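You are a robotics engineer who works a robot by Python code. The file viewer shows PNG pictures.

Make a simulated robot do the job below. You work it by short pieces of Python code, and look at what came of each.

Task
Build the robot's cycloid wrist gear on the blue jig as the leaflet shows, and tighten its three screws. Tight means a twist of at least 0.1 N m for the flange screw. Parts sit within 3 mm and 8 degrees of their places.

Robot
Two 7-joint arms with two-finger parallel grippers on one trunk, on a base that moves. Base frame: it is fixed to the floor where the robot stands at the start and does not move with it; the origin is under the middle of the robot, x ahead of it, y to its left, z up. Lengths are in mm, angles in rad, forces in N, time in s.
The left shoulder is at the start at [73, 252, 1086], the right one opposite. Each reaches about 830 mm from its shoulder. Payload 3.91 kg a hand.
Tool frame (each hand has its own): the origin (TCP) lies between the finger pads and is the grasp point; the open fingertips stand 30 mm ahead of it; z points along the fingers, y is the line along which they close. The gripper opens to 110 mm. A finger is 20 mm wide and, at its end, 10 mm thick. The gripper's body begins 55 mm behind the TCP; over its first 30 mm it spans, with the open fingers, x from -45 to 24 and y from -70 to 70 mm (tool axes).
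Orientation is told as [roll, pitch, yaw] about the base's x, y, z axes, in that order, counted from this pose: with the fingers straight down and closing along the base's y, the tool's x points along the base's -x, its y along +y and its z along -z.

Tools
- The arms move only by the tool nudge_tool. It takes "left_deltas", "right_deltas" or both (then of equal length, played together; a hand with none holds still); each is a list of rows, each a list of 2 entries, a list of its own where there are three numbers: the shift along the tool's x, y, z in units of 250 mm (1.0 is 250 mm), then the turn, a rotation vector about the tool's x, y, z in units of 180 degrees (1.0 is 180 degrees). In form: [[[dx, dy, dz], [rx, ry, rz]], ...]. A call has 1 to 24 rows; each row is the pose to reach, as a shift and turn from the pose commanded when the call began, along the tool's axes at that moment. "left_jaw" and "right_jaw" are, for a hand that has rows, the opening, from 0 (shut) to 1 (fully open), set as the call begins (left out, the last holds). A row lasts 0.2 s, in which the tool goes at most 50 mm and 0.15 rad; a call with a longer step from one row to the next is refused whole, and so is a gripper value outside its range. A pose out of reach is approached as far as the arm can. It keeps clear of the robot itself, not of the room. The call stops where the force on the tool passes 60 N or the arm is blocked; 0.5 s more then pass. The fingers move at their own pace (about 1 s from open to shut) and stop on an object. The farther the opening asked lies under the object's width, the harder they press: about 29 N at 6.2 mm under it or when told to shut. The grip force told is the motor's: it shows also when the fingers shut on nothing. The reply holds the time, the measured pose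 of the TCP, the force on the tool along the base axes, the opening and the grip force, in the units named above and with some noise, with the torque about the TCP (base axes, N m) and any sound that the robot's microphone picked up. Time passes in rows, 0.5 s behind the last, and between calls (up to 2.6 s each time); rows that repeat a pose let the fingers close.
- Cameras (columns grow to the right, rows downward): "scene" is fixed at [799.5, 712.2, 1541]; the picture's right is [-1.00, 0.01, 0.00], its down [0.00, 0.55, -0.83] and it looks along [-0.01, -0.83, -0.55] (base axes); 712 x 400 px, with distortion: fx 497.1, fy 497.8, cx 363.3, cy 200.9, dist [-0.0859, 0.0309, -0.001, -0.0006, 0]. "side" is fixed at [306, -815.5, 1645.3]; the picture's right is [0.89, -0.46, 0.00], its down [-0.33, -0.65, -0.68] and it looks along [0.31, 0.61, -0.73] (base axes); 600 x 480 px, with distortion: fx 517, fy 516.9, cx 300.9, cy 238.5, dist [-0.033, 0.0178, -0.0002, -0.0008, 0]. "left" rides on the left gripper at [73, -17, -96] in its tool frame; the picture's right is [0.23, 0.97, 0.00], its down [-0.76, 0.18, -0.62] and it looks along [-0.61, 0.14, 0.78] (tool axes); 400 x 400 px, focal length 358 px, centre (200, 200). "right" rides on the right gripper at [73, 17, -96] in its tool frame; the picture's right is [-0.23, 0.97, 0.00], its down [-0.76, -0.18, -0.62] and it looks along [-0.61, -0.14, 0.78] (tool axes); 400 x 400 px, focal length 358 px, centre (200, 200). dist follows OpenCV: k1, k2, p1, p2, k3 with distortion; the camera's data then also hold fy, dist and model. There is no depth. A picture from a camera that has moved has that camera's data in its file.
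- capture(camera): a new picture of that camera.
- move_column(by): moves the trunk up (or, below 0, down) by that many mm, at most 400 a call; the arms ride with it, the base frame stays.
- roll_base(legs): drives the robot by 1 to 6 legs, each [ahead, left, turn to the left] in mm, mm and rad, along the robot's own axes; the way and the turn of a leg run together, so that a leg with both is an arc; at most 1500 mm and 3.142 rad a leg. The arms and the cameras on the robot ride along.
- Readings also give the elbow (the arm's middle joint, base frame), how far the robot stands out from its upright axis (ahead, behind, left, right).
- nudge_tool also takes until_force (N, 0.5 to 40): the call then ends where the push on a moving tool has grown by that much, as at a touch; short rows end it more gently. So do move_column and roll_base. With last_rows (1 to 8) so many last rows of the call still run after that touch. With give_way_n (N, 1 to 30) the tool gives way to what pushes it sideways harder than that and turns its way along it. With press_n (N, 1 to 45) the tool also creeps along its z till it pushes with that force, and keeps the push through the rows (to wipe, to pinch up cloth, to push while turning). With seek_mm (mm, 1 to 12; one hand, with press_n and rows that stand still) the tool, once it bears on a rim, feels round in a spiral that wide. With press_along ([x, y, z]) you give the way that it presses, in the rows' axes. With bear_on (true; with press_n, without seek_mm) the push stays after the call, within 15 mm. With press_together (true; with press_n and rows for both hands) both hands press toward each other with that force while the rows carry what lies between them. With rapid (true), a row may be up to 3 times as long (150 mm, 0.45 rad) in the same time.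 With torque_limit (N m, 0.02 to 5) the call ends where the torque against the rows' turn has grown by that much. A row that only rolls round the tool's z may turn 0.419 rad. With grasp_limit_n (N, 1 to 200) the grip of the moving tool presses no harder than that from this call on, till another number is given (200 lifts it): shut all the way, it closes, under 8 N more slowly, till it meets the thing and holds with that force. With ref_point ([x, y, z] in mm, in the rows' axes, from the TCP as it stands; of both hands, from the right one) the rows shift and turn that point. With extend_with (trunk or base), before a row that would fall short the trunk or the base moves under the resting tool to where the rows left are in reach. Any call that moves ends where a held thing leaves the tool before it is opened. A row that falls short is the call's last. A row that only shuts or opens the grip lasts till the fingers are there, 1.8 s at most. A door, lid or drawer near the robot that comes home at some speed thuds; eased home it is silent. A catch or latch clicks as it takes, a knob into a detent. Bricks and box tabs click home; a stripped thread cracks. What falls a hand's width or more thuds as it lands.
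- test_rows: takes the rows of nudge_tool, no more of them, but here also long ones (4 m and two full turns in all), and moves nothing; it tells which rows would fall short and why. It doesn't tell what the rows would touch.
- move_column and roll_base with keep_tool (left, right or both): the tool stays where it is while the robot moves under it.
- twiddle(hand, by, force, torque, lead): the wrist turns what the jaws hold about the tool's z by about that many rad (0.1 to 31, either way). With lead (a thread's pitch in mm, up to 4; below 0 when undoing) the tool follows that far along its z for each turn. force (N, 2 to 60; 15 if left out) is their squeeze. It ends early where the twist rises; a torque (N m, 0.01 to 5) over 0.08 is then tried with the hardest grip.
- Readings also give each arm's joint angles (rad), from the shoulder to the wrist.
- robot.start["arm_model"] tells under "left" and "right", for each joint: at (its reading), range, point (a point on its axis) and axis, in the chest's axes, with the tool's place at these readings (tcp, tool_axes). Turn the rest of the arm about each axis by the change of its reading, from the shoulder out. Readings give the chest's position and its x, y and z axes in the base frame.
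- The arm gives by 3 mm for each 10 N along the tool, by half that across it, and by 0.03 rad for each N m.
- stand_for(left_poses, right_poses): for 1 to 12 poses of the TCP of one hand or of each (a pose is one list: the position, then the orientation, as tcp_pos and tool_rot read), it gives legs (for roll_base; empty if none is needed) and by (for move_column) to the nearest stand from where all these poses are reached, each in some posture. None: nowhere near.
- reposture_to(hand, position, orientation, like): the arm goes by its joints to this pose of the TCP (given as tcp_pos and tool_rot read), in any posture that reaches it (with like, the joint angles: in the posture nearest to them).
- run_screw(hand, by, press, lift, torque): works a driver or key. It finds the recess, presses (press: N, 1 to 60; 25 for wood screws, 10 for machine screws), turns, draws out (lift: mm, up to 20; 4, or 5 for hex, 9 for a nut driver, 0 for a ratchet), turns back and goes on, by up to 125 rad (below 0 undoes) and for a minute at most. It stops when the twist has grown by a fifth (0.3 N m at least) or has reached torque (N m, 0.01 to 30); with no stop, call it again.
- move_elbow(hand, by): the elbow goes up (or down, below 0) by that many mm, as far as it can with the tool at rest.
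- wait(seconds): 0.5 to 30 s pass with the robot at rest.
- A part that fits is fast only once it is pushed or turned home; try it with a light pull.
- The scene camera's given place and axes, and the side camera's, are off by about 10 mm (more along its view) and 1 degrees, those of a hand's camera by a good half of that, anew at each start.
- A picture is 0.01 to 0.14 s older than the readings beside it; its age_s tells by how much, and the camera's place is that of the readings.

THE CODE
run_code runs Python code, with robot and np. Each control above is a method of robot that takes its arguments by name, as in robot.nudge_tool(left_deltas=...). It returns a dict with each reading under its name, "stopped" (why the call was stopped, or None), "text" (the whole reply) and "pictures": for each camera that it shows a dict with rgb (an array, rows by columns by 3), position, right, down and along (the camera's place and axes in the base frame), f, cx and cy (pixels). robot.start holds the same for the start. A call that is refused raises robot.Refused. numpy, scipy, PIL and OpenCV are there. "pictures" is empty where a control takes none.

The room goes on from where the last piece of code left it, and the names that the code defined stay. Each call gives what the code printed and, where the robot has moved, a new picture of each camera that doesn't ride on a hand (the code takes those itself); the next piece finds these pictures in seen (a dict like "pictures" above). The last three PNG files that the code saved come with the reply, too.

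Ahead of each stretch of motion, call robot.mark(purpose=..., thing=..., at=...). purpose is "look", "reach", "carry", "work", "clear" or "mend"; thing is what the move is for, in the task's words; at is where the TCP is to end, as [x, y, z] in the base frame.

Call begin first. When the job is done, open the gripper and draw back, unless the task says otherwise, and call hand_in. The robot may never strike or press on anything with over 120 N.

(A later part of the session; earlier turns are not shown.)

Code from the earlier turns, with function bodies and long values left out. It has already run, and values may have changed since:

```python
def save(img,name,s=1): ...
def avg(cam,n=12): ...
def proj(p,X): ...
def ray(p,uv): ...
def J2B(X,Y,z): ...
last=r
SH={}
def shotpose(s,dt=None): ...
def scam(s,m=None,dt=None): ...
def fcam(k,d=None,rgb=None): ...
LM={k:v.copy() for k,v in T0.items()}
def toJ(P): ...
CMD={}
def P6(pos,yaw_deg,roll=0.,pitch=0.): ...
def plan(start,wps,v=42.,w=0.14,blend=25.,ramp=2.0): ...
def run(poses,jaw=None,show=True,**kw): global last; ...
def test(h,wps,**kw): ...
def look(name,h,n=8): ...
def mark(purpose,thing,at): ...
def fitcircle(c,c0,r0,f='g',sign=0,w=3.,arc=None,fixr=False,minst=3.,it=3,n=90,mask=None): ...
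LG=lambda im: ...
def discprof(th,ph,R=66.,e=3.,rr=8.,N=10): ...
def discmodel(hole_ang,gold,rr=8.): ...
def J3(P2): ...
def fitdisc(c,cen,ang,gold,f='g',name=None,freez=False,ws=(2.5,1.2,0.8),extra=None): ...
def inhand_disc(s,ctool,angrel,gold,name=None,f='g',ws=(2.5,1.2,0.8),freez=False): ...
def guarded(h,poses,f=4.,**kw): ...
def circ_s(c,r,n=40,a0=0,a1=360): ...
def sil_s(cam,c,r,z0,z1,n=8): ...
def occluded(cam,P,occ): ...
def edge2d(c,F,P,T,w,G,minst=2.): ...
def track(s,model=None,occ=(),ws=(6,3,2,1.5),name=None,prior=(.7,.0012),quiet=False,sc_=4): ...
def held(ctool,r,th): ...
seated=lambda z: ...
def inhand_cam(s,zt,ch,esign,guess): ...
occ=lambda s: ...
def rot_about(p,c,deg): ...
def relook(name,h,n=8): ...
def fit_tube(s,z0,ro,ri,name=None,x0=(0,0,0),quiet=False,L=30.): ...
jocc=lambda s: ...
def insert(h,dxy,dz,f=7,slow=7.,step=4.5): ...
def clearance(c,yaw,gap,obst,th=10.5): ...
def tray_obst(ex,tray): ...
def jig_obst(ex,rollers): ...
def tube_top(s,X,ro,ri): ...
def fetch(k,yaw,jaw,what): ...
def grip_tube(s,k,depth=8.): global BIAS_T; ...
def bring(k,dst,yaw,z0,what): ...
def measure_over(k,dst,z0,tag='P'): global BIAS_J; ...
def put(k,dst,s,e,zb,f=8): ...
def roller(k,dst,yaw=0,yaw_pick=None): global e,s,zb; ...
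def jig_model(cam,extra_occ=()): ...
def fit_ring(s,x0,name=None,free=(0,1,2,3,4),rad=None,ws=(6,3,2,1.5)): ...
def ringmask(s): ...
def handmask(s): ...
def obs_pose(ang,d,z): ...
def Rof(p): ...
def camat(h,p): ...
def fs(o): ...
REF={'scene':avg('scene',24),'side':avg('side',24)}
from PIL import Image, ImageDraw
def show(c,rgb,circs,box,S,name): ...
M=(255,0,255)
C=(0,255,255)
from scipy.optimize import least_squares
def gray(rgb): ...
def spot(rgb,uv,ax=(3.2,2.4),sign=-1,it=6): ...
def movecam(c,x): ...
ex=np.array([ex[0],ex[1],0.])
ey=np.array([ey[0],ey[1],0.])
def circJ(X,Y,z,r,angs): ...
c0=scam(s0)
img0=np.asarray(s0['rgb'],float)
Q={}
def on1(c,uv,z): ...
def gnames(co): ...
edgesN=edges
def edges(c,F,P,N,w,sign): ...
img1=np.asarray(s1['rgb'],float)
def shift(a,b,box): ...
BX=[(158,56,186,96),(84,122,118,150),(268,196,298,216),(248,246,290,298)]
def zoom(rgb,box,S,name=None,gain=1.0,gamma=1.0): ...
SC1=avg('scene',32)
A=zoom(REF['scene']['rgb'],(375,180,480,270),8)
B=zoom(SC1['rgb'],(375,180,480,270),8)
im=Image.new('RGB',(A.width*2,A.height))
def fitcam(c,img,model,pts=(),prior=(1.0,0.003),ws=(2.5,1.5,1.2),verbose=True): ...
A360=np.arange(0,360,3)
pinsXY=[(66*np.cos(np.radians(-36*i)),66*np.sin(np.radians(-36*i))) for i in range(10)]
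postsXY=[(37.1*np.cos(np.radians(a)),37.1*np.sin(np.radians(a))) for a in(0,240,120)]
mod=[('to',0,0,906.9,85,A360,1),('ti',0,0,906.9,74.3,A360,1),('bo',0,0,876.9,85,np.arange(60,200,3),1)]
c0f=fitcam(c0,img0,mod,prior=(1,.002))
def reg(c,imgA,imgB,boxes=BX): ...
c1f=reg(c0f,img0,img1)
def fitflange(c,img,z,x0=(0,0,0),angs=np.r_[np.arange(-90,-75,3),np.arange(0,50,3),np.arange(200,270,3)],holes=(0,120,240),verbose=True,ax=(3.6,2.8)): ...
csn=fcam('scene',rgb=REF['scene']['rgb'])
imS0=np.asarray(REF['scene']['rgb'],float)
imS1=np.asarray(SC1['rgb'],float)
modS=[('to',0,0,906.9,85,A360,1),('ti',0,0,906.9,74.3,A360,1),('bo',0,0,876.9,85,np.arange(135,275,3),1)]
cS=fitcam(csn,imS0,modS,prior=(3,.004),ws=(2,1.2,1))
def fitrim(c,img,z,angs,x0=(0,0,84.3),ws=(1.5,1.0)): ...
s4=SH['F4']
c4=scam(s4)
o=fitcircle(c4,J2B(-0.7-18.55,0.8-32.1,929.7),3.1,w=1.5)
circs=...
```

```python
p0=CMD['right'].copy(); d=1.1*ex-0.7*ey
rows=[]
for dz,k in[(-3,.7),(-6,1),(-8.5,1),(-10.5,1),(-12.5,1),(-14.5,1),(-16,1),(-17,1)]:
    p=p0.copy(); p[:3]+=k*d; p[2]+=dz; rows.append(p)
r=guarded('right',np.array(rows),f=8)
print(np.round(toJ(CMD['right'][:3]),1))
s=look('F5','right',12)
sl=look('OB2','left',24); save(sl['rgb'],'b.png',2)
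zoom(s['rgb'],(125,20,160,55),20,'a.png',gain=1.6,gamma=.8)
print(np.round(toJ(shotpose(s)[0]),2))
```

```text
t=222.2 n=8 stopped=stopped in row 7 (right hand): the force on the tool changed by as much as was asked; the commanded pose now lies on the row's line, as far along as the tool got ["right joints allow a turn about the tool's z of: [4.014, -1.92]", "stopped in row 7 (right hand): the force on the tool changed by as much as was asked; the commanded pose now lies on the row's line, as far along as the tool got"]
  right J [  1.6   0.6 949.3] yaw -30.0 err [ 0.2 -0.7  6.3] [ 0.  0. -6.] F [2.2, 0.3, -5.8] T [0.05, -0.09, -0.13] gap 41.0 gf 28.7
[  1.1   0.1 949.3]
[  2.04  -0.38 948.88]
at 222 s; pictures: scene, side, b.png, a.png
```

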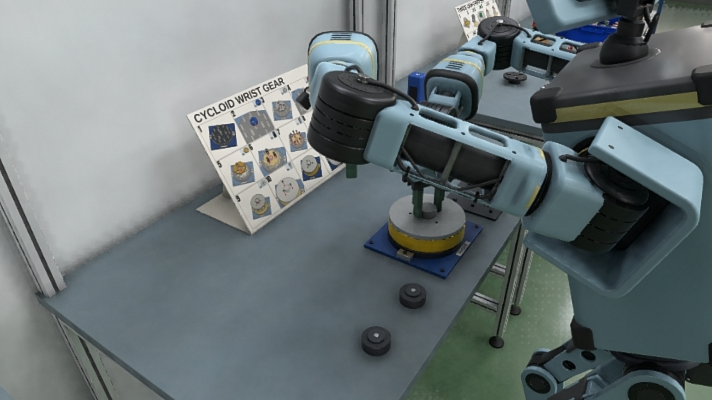

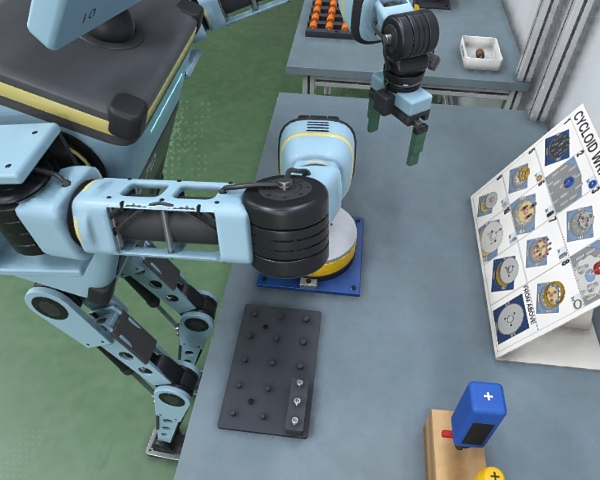

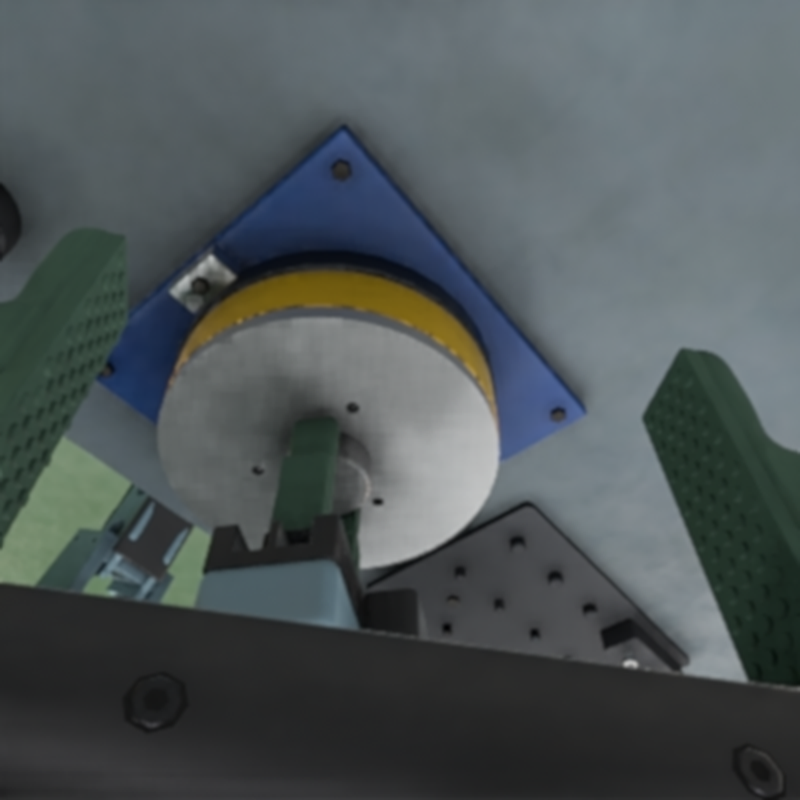

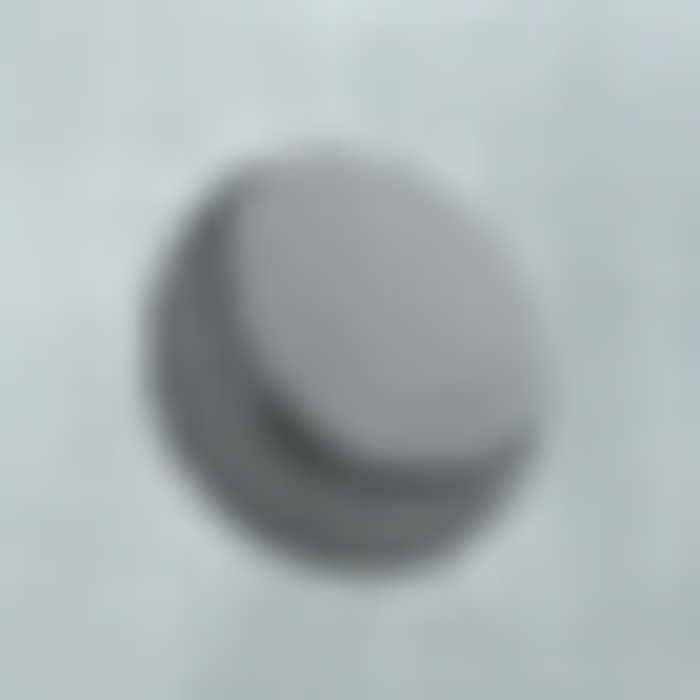

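```python
img2=np.asarray(SH['OB2']['rgb'],float); c2f=reg(c0f,img0,img2)
SC2=avg('scene',32); imS2=np.asarray(SC2['rgb'],float)
for z in(915,916,917,918):
    fitflange(c2f,img2,z,(0,0,0),angs=np.r_[np.arange(-60,50,3),np.arange(200,270,3)])
    print('      scene',fitrim(cS,imS2,z,np.r_[np.arange(65,300,2),np.arange(305,345,2)],(0,0,84.3)))
s5=SH['F5']; c5=scam(s5)
zt=948.88-31.27
o=fitcircle(c5,J2B(2-18.55,-.4-32.1,zt),3.1,w=1.5); print('hole',fs(o))
circs=[(o['c'],3.1,M),(o['c']-[0,0,4],3.1,C),(o['c']-[0,0,6.5],3.3,(255,255,0))]
show(c5,np.clip(np.asarray(s5['rgb'])*1.6,0,255),circs,(120,15,165,60),18,'a.png')
zoom(imS2,(375,180,480,270),9,'b.png',gain=1.3)
zoom(img2,(70,115,260,290),5,'c.png',gain=1.2)
print(last['text'])
```

```text
z 915 holes -> [ 1.03 -1.8   0.45] [ 0.08 -0.2  -0.22 -0.08  0.13  0.29]
      rim -> [ 1.69 -1.93 85.01] 45 0.16
      scene (array([ 2.47,  1.58, 84.2 ]), np.int64(138), np.float64(0.05))
z 916 holes -> [ 0.39 -1.1   0.45] [ 0.22 -0.2  -0.29  0.04  0.06  0.16]
      rim -> [ 1.05 -1.23 84.68] 45 0.16
      scene (array([ 1.13,  0.98, 84.07]), np.int64(138), np.float64(0.05))
z 917 holes -> [-0.24 -0.4   0.45] [ 0.36 -0.2  -0.36  0.16 -0.01  0.04]
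      rim -> [ 0.41 -0.53 84.36] 45 0.16
      scene (array([-0.21,  0.37, 83.94]), np.int64(138), np.float64(0.05))
z 918 holes -> [-0.88  0.3   0.45] [ 0.5  -0.2  -0.43  0.28 -0.08 -0.08]
      rim -> [-0.23  0.18 84.04] 45 0.16
      scene (array([-1.55, -0.23, 83.8 ]), np.int64(138), np.float64(0.05))
hole ([-16.94, -32.68, 917.61], 3.28, 0.017, 90)
time_s: 222.2
left_tcp_pos: [822.1, -183.6, 1085.7]
left_tool_rot: [0.002, 0.001, -3.063]
left_force: [0.4, 0.7, 0.1]
left_wrist_torque: [-0.06, 0.0, 0.02]
left_finger_gap: 109.3
left_gripper_force: 0.0
left_joint angles: [2.257, 0.463, -1.798, 1.555, -1.279, 1.501, 1.709]
left_elbow: [808.5, 127.3, 1290.2]
right_tcp_pos: [653.3, -199.1, 949.3]
right_tool_rot: [0.0, 0.0, -1.107]
right_force: [2.2, 0.3, -5.8]
right_wrist_torque: [0.05, -0.09, -0.13]
right_finger_gap: 41.0
right_gripper_force: 28.7
right_joint angles: [2.058, 0.162, -1.866, 1.827, -1.515, 1.272, -0.977]
right_elbow: [482.1, -439.0, 1227.9]
right joints allow a turn about the tool's z of: [4.014, -1.92]
trunk travel left (down, up): [-451.0, 63.0]
robot x, y, heading: [316.5, -0.8, -0.579]
stands out: [593.0, 280.0, 447.0, 340.0]
chest position: [342.4, -14.6, 1199.0]
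chest axes: [[0.7826, -0.5146, -0.3504], [0.5494, 0.8355, -0.0002], [0.2928, -0.1924, 0.9366]]
stopped in row 7 (right hand): the force on the tool changed by as much as was asked; the commanded pose now lies on the row's line, as far along as the tool got
at 222 s; pictures: a.png, b.png, c.png
```

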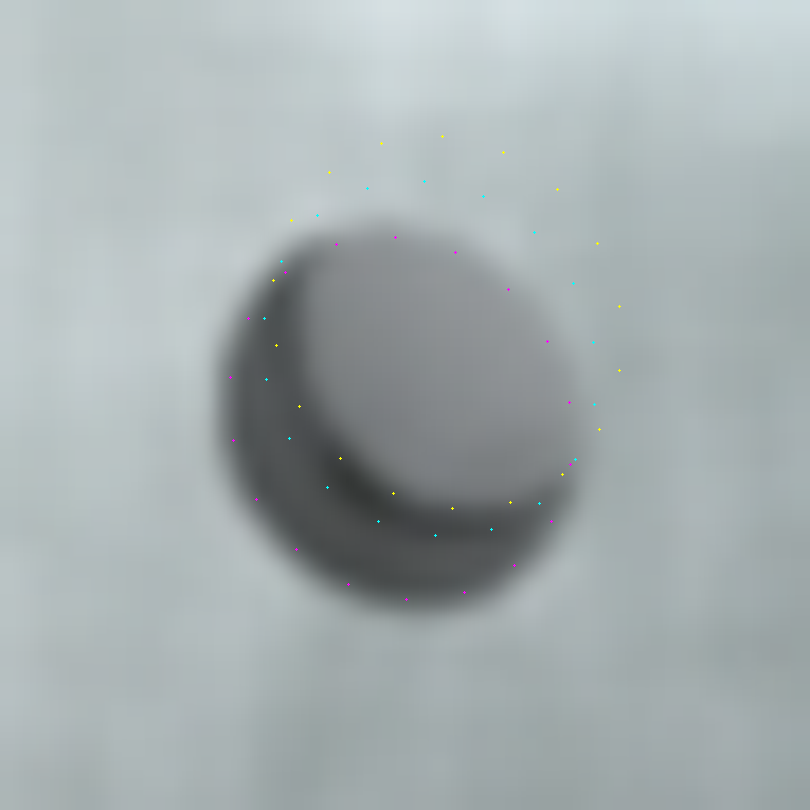

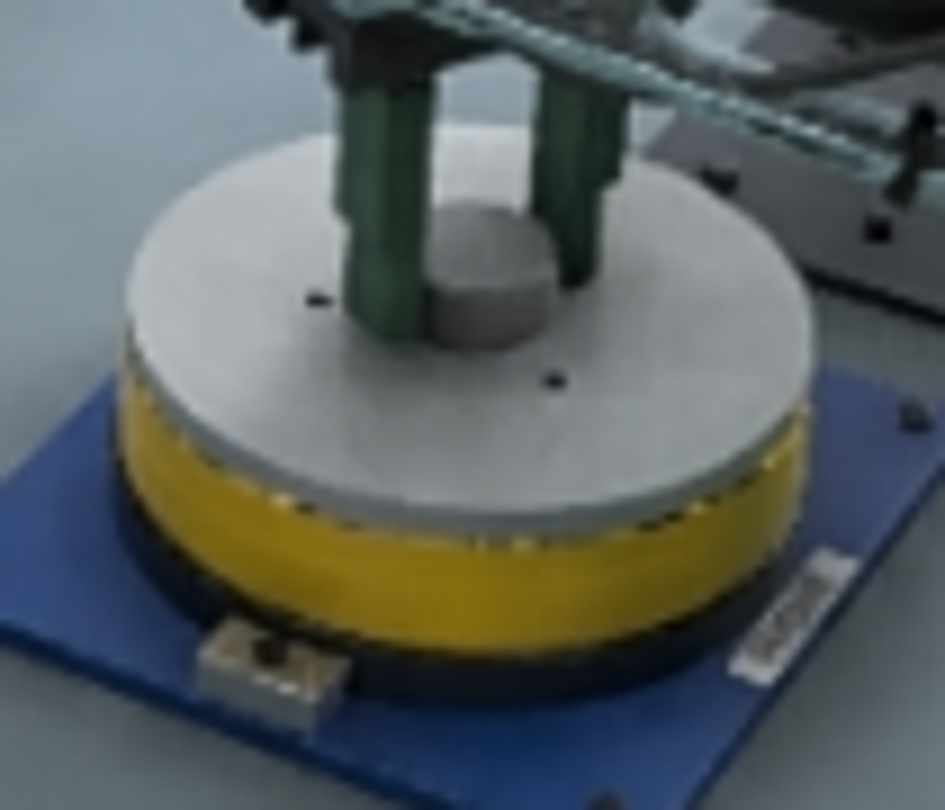

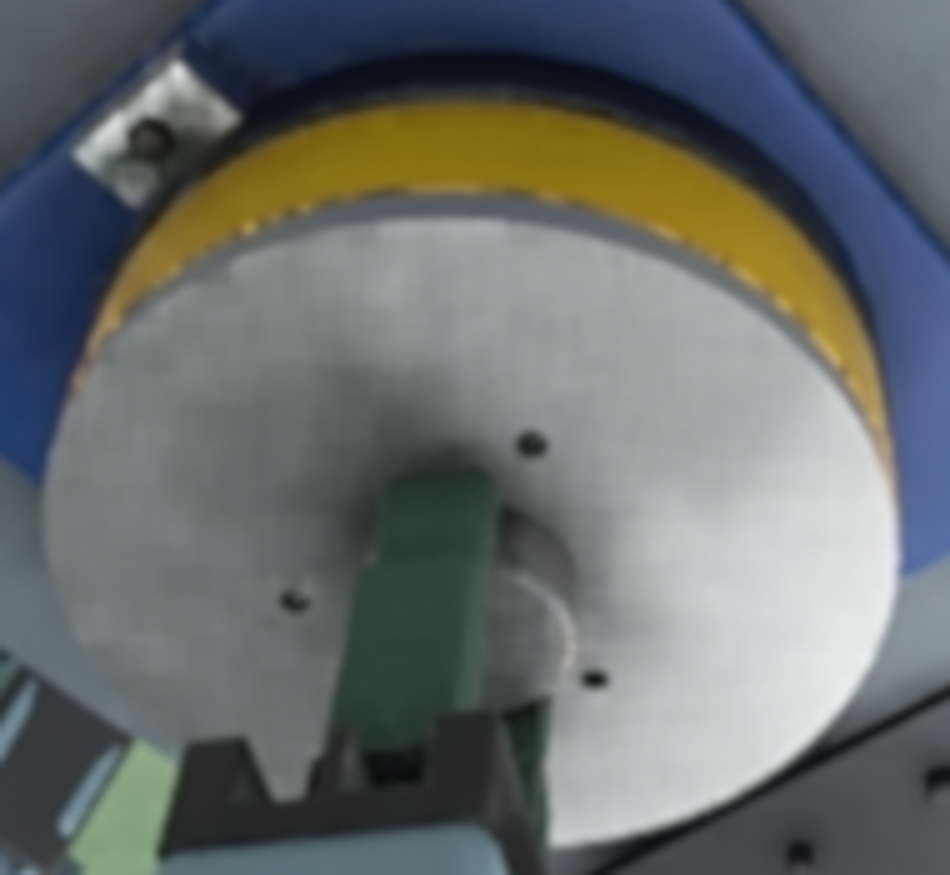

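```python
mark('work','flange',J2B(0,0,946))
r=run({'right':np.repeat(CMD['right'][None],5,0)},None,press_n=10)
s=look('F6','right',12)
sl=look('OB3','left',24)
print(np.round(toJ(shotpose(s)[0]),2))
img3=np.asarray(SH['OB3']['rgb'],float); c3f=reg(c0f,img0,img3)
SC3=avg('scene',32); imS3=np.asarray(SC3['rgb'],float)
for z in(914,915,916,917):
    fitflange(c3f,img3,z,(0,0,0),angs=np.r_[np.arange(-60,50,3),np.arange(200,270,3)])
    print('      scene',fitrim(cS,imS3,z,np.r_[np.arange(65,300,2),np.arange(305,345,2)],(0,0,84.3)))
zoom(s['rgb'],(125,20,160,55),20,'a.png',gain=1.6,gamma=.8)
zoom(imS3,(375,180,480,270),9,'b.png',gain=1.3)
```

```text
t=223.4 n=5 stopped=None ['left_mean force: [0.19, 0.11, 0.15]', 'right_mean force: [1.83, -0.26, 4.16]', "right joints allow a turn about the tool's z of: [4.014, -1.92]"]
  right J [  1.6   0.6 949.2] yaw -30.1 err [ 0.2 -0.7 -0.1] [ 3. -2. -8.] F [0.8, -0.4, 3.6] T [0.08, -0.25, -0.11] gap 41.0 gf 28.4
[  1.95  -0.34 948.82]
Traceback (most recent call last):
  File "code83", line 9, in <module>
    fitflange(c3f,img3,z,(0,0,0),angs=np.r_[np.arange(-60,50,3),np.arange(200,270,3)])
    ~~~~~~~~~^^^^^^^^^^^^^^^^^^^^^^^^^^^^^^^^^^^^^^^^^^^^^^^^^^^^^^^^^^^^^^^^^^^^^^^^^
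  File "code79", line 40, in fitflange
    for i in range(3): uv,par=spot(img,uv,ax)
                              ~~~~^^^^^^^^^^^
  File "code74", line 10, in spot
    z=g[yy,xx][m];X=xx[m];Y=yy[m]
      ~^^^^^^^
IndexError: index -550 is out of bounds for axis 1 with size 400
at 223 s; pictures: scene, side
```

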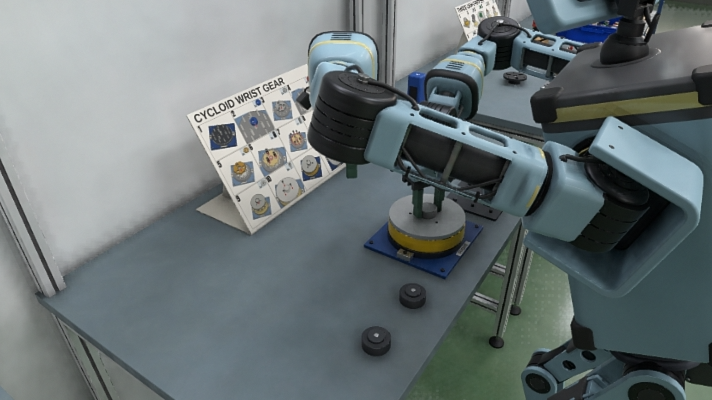

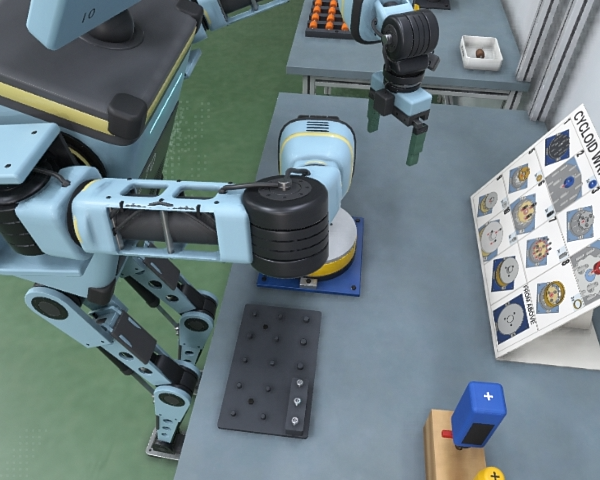

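```python
print(list(SH.keys()))
res=[]
for k,s in SH.items():
    try: c=scam(s)
    except Exception as e: continue
    for q in('q0','q1','q2'):
        uv=proj(c,LM[q])[0]; v=np.array(LM[q])-c['position']; dist=np.linalg.norm(v); ang=np.degrees(np.arccos(-v[2]/dist))
        if 25<uv[0]<375 and 25<uv[1]<250 and dist<190: res.append((round(dist),round(ang),k,q,np.round(uv).tolist()))
for x in sorted(res,key=lambda x:-x[1])[:40]: print(x)
```

```text
['R0', 'R2', 'L0', 'L2', 'L3', 'L4', 'L5', 'L6', 'L7', 'L8', 'L9', 'L10', 'L11', 'L12', 'L13', 'L14', 'L15', 'L16', 'L17', 'L18', 'L19', 'L20', 'L21', 'L22', 'L23', 'L24', 'L25', 'L26', 'L27', 'L28', 'L29', 'L30', 'R3', 'L31', 'R4', 'R5', 'R6', 'R7', 'Tb1', 'Gb1', 'Pb1', 'Ib1', 'Tb2', 'Gb2', 'Pb2', 'Ib2', 'Tr1', 'Gr1', 'Pr1', 'Ir1', 'Tr0', 'Gr0', 'Pr0', 'Ir0', 'Tr3', 'Gr3', 'Pr3', 'Ir3', 'Tr2', 'Gr2', 'Pr2', 'Ir2', 'Tr5', 'Gr5', 'Pr5', 'Ir5', 'Tr4', 'Gr4', 'Pr4', 'Ir4', 'Tr7', 'Gr7', 'Pr7', 'Ir7', 'Tr6', 'Gr6', 'Pr6', 'Ir6', 'Tr9', 'Gr9', 'Pr9', 'Ir9', 'Tr8', 'Gr8', 'Pr8', 'Ir8', 'L32', 'L33', 'F0', 'L34', 'L35', 'L36', 'RG1', 'F1', 'F2', 'OB0', 'F3', 'F4', 'OB1', 'F5', 'OB2', 'F6', 'OB3']
(135, 49, 'L7', 'q2', [103.0, 249.0])
(168, 49, 'Ib2', 'q0', [68.0, 240.0])
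(165, 48, 'Ir1', 'q2', [85.0, 235.0])
(136, 48, 'L36', 'q1', [59.0, 235.0])
(143, 45, 'L20', 'q2', [109.0, 226.0])
(189, 44, 'L11', 'q2', [278.0, 229.0])
(182, 44, 'L24', 'q1', [256.0, 225.0])
(163, 43, 'L6', 'q1', [263.0, 222.0])
(163, 43, 'L19', 'q1', [262.0, 219.0])
(152, 43, 'Ir6', 'q0', [231.0, 226.0])
(151, 42, 'R7', 'q2', [326.0, 197.0])
(149, 42, 'Ir2', 'q1', [186.0, 219.0])
(146, 42, 'Ir4', 'q1', [286.0, 204.0])
(173, 41, 'L5', 'q1', [259.0, 210.0])
(155, 40, 'L6', 'q2', [118.0, 198.0])
(156, 40, 'L19', 'q2', [118.0, 194.0])
(188, 40, 'Pr1', 'q2', [101.0, 189.0])
(145, 40, 'Ir0', 'q1', [87.0, 184.0])
(160, 39, 'L35', 'q1', [83.0, 177.0])
(165, 38, 'L5', 'q2', [124.0, 185.0])
(140, 38, 'Ir3', 'q2', [73.0, 159.0])
(164, 38, 'F5', 'q0', [118.0, 178.0])
(164, 38, 'F6', 'q0', [118.0, 178.0])
(121, 36, 'L15', 'q0', [225.0, 184.0])
(122, 36, 'L16', 'q0', [226.0, 184.0])
(176, 36, 'Pr6', 'q0', [230.0, 179.0])
(175, 36, 'F4', 'q0', [117.0, 165.0])
(128, 35, 'L12', 'q0', [227.0, 173.0])
(174, 35, 'Pr2', 'q1', [189.0, 174.0])
(171, 35, 'Pr4', 'q1', [271.0, 162.0])
(176, 35, 'RG1', 'q1', [97.0, 155.0])
(126, 34, 'L13', 'q0', [227.0, 171.0])
(126, 34, 'L14', 'q0', [226.0, 171.0])
(180, 33, 'R5', 'q2', [305.0, 143.0])
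(180, 33, 'R6', 'q2', [305.0, 143.0])
(131, 33, 'Ib1', 'q2', [170.0, 159.0])
(130, 33, 'Ib2', 'q1', [170.0, 155.0])
(171, 33, 'Pr0', 'q1', [106.0, 141.0])
(154, 33, 'F5', 'q2', [262.0, 151.0])
(154, 33, 'F6', 'q2', [262.0, 151.0])
at 223 s; pictures: none, as the robot has not moved
```

```python
tiles=[]
for k,q in[('L7','q2'),('L20','q2'),('L6','q1'),('L19','q1'),('L6','q2'),('L15','q0'),('Ir2','q1'),('Ir4','q1')]:
    s=SH[k]; c=scam(s); uv=proj(c,LM[q])[0]; u,v=int(uv[0]),int(uv[1])
    tiles.append(zoom(s['rgb'],(u-32,v-50,u+32,v+25),6,gain=1.3,gamma=.8))
W,H=tiles[0].size
im=Image.new('RGB',(W*4,H*2))
for i,t in enumerate(tiles): im.paste(t,(W*(i%4),H*(i//4)))
im.save('a.png')
img3=np.asarray(SH['OB3']['rgb'],float)
zoom(SH['F6']['rgb'],(125,20,160,55),20,'b.png',gain=1.6,gamma=.8)
zoom(imS3,(380,205,475,260),14,'c.png',gain=1.3)
```

```text
at 223 s; pictures: a.png, b.png, c.png
```

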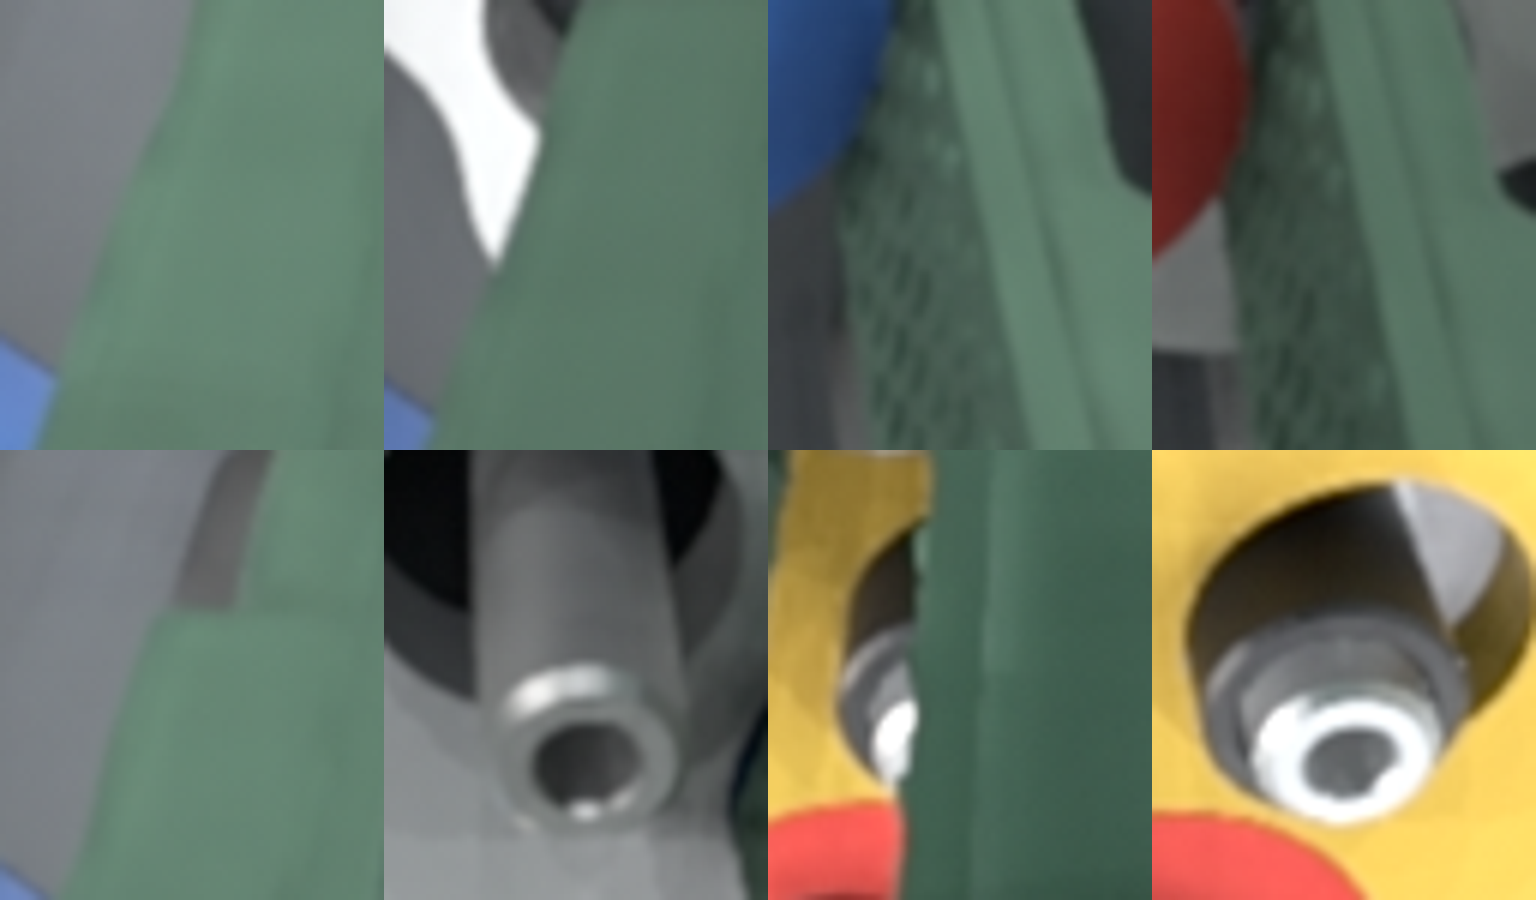

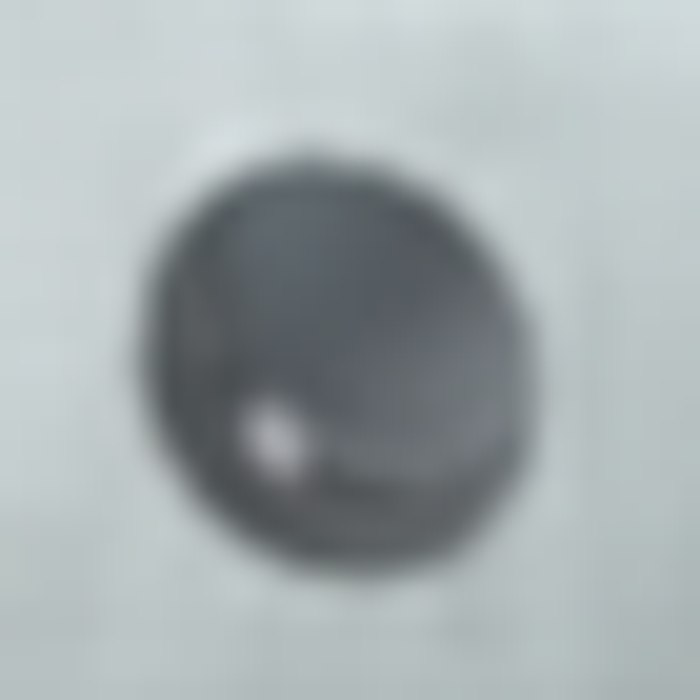

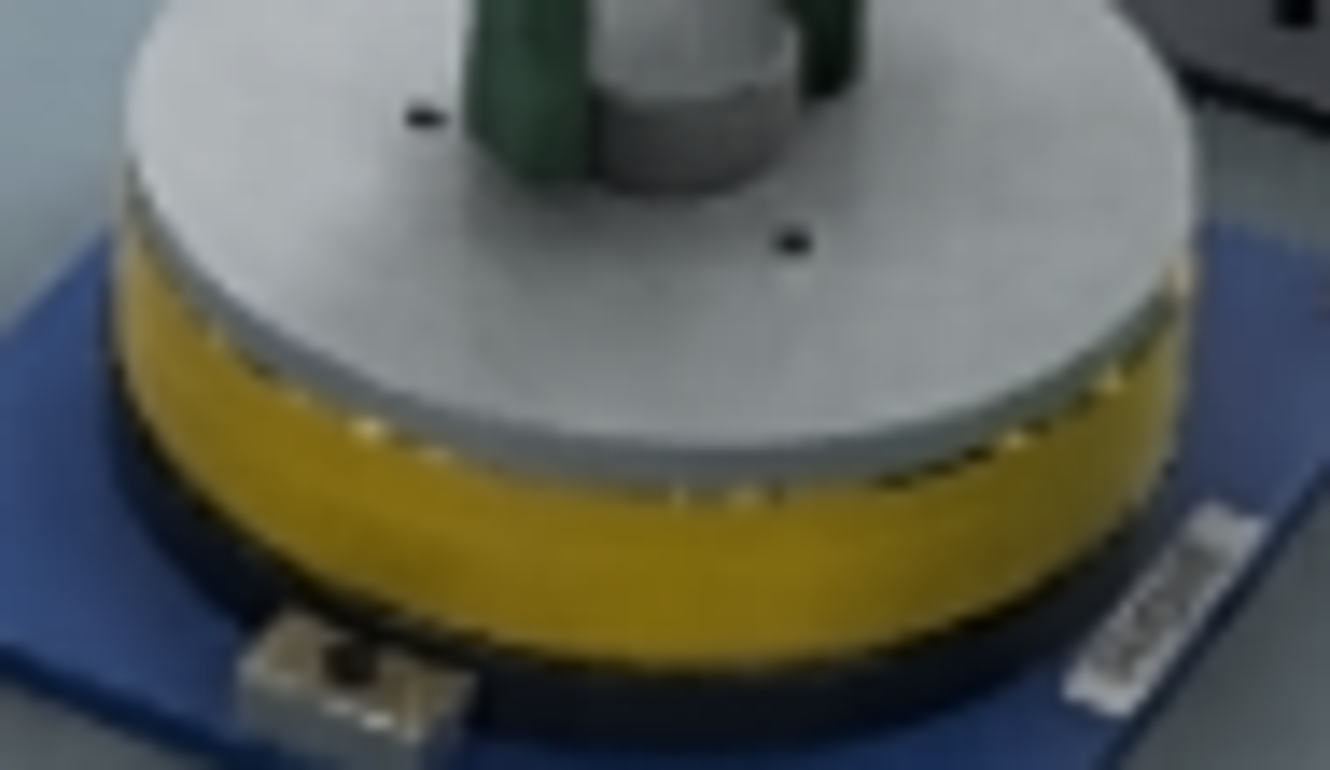

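```python
SD=avg('side',32); imD=np.asarray(SD['rgb'],float)
zoom(imD,(405,365,535,480),7,'a.png',gain=1.1)
res=[]
for k,s in SH.items():
    try: c=scam(s)
    except Exception as e: continue
    P=np.array(J2B(403,247,1000)); uv=proj(c,P)[0]; v=P-c['position']
    if 0<uv[0]<400 and 0<uv[1]<330 and v@np.array(c['along'])>0: res.append((k,np.round(uv).tolist(),round(np.linalg.norm(v))))
print(res)
zoom(imS3,(390,50,480,140),9,'b.png',gain=1.3)
print([k for k in robot.start.keys()])
st=robot.start['pictures']; print(st.keys())
zoom(st['scene']['rgb'],(390,50,480,160),8,'c.png',gain=1.3)
```

```text
[('R2', [81.0, 317.0], 444)]
['stopped', 'text', 'time_s', 'left_tcp_pos', 'left_tool_rot', 'left_force', 'left_wrist_torque', 'left_finger_gap', 'left_gripper_force', 'left_joint angles', 'left_elbow', 'right_tcp_pos', 'right_tool_rot', 'right_force', 'right_wrist_torque', 'right_finger_gap', 'right_gripper_force', 'right_joint angles', 'right_elbow', 'trunk travel left (down, up)', 'robot x, y, heading', 'stands out', 'chest position', 'chest axes', 'pictures', 'arm_model']
dict_keys(['scene', 'right', 'left', 'side'])
at 223 s; pictures: a.png, b.png, c.png
```

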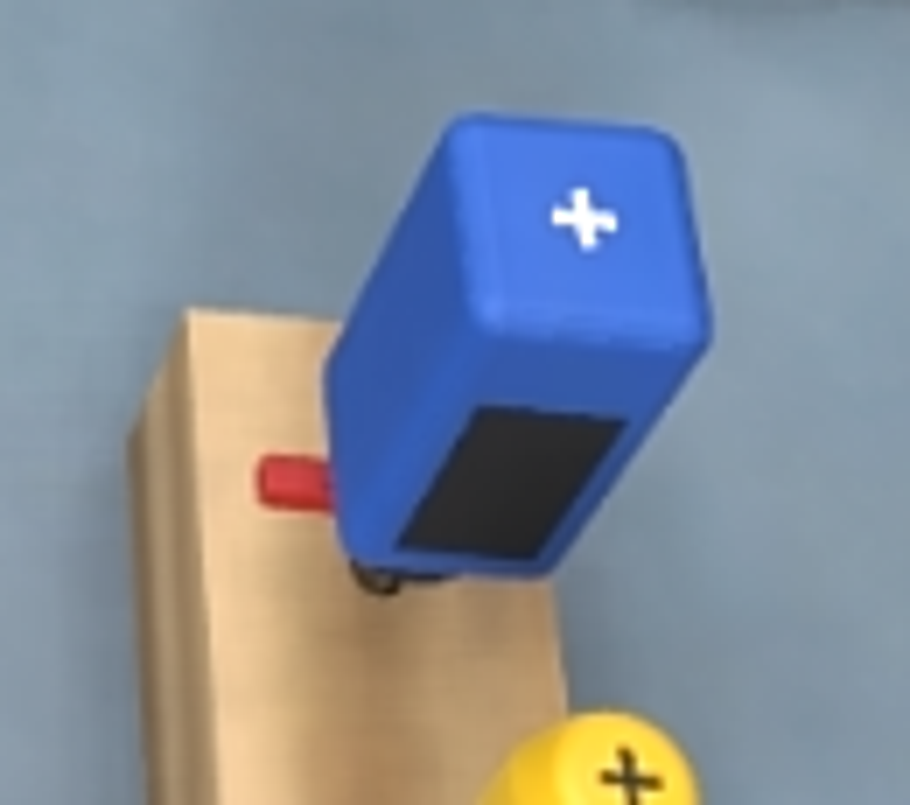

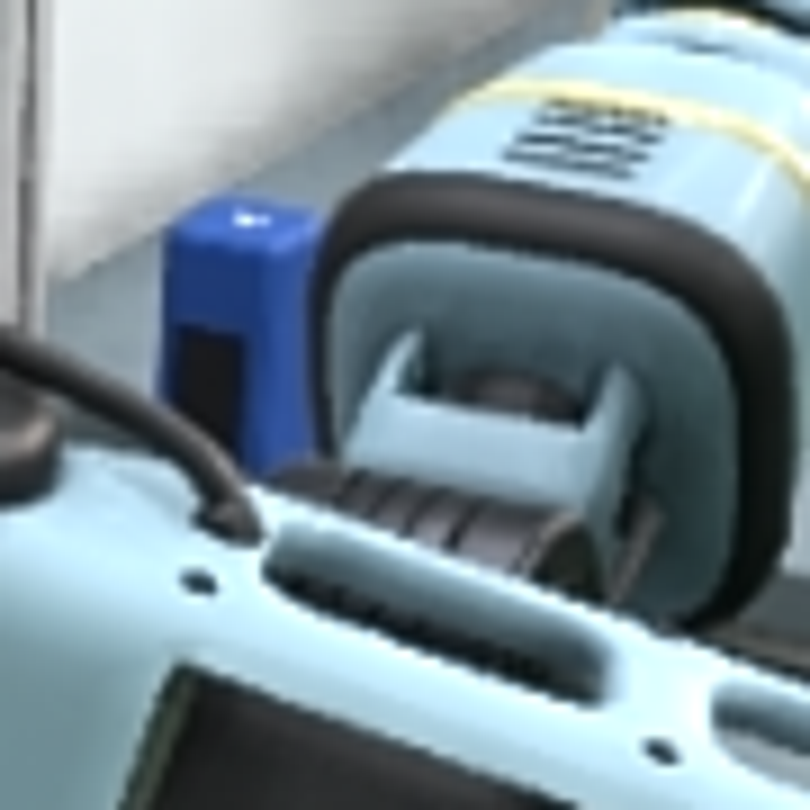

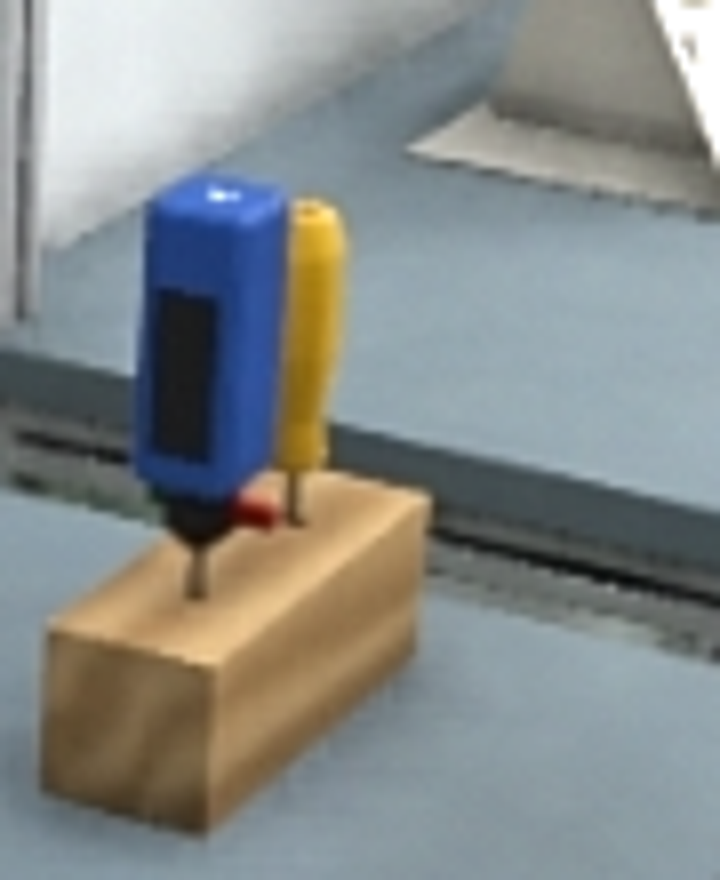

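```python
cSn=fcam('scene'); cSd=fcam('side')
def a_(x,y): return np.array([390+x/8-.5,50+y/8-.5])
def b_(x,y): return np.array([405+x/7-.5,365+y/7-.5])
def tri2(obs):
    A=np.zeros((3,3));b=np.zeros(3)
    for c,uv in obs:
        d=np.array(ray(c,uv)).reshape(-1); d=d/np.linalg.norm(d); Mx=np.eye(3)-np.outer(d,d); A+=Mx; b+=Mx@c['position']
    X=np.linalg.solve(A,b); return X,[np.round(proj(c,X)[0]-uv,2).tolist() for c,uv in obs]
for nm,pa,pb in[('top',(222,193),(584,218)),('bar end',(274,516),(263,482)),('hole',(195,597),(378,573)),('block corner',(215,665),(190,311)),('block foot',(208,832),(128,440)),('yellow',(309,212),(630,777))]:
    X,e=tri2([(cSn,a_(*pa)),(cSd,b_(*pb))]); print(nm,np.round(toJ(X),1),e)
for nm,p in[('tl',(455,113)),('tr',(680,128)),('br',(712,345)),('bl',(478,330))]:
    print(nm,np.round(toJ(on1(cSd,b_(*p),1072)),1))
def onX(c,uv,X):
    d=np.array(ray(c,uv)).reshape(-1); o=np.array(c['position']); t=(X-toJ(o)[0])/(d@ex); return toJ(o+t*d)
for p in[(480,405),(627,420),(540,560),(395,547),(360,570),(550,577)]: print('pad side',np.round(onX(cSd,b_(*p),402+21),1))
for p in[(160,287),(220,293),(212,465),(152,457),(200,500),(135,480)]: print('pad scene',np.round(onX(cSn,a_(*p),402-21),1))
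for p in[(197,545),(200,505),(155,495)]: print('nose',np.round(onX(cSn,a_(*p),402),1))
print('leaflet corner',np.round(toJ(on1(cSd,[497,358],851)),0))
for yaw in(0,-180):
    up=CMD['right'].copy(); up[2]=1010
    test('right',[up,P6(J2B(200,120,1120),(yaw-30)/2),P6(J2B(402,245,1130),yaw)])
```

```text
top [ 402.1  244.7 1075.9] [[-0.0, -0.0], [-0.0, 0.0]]
bar end [402.8 215.8 958.5] [[0.18, 0.08], [0.42, -0.13]]
hole [402.  246.7 919.1] [[-0.02, -0.01], [-0.03, 0.01]]
block corner [350.7 211.2 920.4] [[-0.02, -0.01], [-0.05, 0.01]]
block foot [350.4 210.3 852.8] [[-0.14, -0.06], [-0.27, 0.08]]
yellow [ 483.9  249.8 1045. ] [[-0.25, -0.13], [-0.72, 0.23]]
tl [ 382.5  225.8 1072. ]
tr [ 380.8  265.  1072. ]
br [ 420.7  264.7 1072. ]
bl [ 422.6  225.7 1072. ]
pad side [ 423.   232.9 1044.9]
pad side [ 423.   257.9 1045.3]
pad side [423.  259.6 983.4]
pad side [423.  233.3 981.9]
pad side [423.  229.7 969.7]
pad side [423.  263.3 976.3]
pad scene [ 381.   256.7 1045. ]
pad scene [ 381.   232.7 1047.6]
pad scene [381.  232.1 982.6]
pad scene [381.  256.7 980.2]
pad scene [381.  236.2 968.1]
pad scene [381.  263.3 969.7]
nose [402.  247.  940.1]
nose [402.  246.6 956.2]
nose [402.  265.6 955.9]
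leaflet corner [208. 346. 851.]
test: 15 every row is in reach
test: 22 every row is in reach
at 223 s; pictures: scene, side
```

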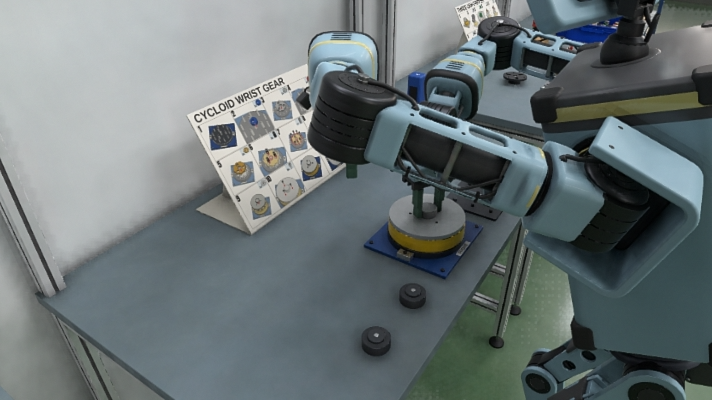

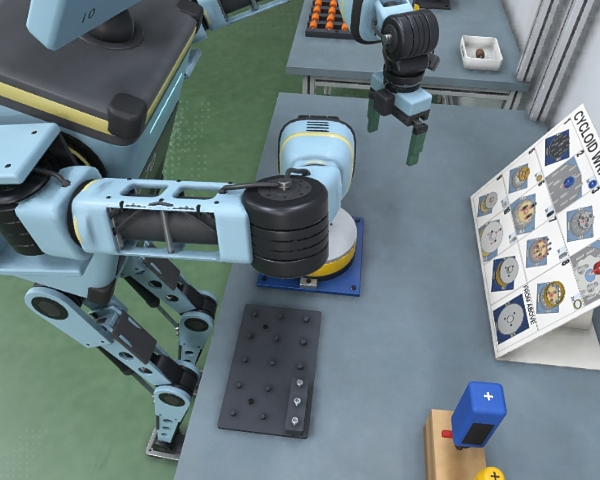

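```python
CMD['right'][2]-=2.5
DRH=P6(J2B(402.5,245,1125),-180)
OBS2=P6(J2B(-170,230,1170),217)
h0=CMD['right'].copy(); h0[2]+=2.0
a=P6(J2B(4,2,1005),-48); b=P6(J2B(230,140,1122),-128)
pr=plan(h0,[a,b,DRH],v=42,w=0.143,blend=25,ramp=1.0)
pr=np.vstack([h0[None],h0[None],pr]); print(len(pr))
pl=plan(CMD['left'],[OBS2],v=20); 
pl=np.vstack([np.repeat(CMD['left'][None],2,0),pl]); pl=np.vstack([pl,np.repeat(pl[-1:],len(pr)-len(pl),0)])
test('left',[OBS2])
for p in pr[:6]: print(np.round(toJ(p[:3]),1),round(np.degrees(p[5])+33.4,1))
```

```text
21
test: 6 every row is in reach
[  1.6   0.6 948.7] -30.1
[  1.6   0.6 948.7] -30.1
[  2.3   1.  965.9] -35.6
[  4.5   2.3 991. ] -43.8
[  16.1    9.4 1010.1] -51.9
[  38.2   22.9 1022.7] -60.1
at 223 s; pictures: scene, side
```

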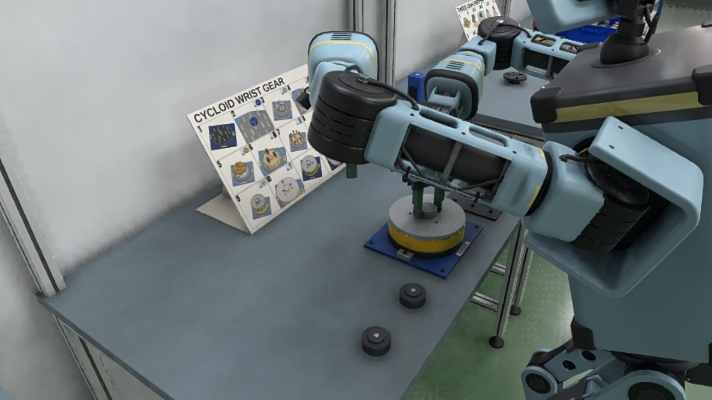

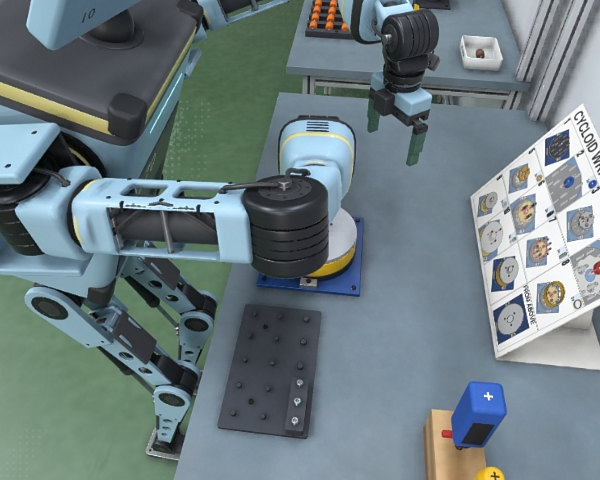

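```python
pr=np.vstack([pr[:1],pr]); pl=np.vstack([pl[:1],pl])
mark('reach','electric driver for the screws',J2B(402.5,245,1035))
r=run({'right':pr,'left':pl},{'right':66})
s=look('D0','right',12); save(s['rgb'],'a.png',2)
sl=look('OB4','left',16); save(sl['rgb'],'b.png',2)
print(np.round(toJ(shotpose(s)[0]),2),last['right_joint angles'])
```

```text
t=228.3 n=22 stopped=None ["left joints allow a turn about the tool's z of: [4.189, -1.745]", "right joints allow a turn about the tool's z of: [2.967, -3.142]"]
  right J [ 399.7  246.2 1123.4] yaw -179.7 err [ 2.6  1.6 -1.6] [ 0. -4.  5.] F [1.1, -0.7, -0.2] T [-0.02, 0.01, -0.02] gap 66.2 gf 0.1
  left J [-168.8  229.8 1168.1] yaw 216.9 err [-0.8 -0.9 -1.9] [ 3. -1. -2.] F [-0.1, -0.7, 0.1] T [-0.01, -0.03, 0.01] gap 109.3 gf 0.0
[ 400.68  245.32 1123.47] [2.29, 0.565, -1.97, 0.787, -1.216, 1.646, 0.171]
at 228 s; pictures: scene, side, a.png, b.png
```

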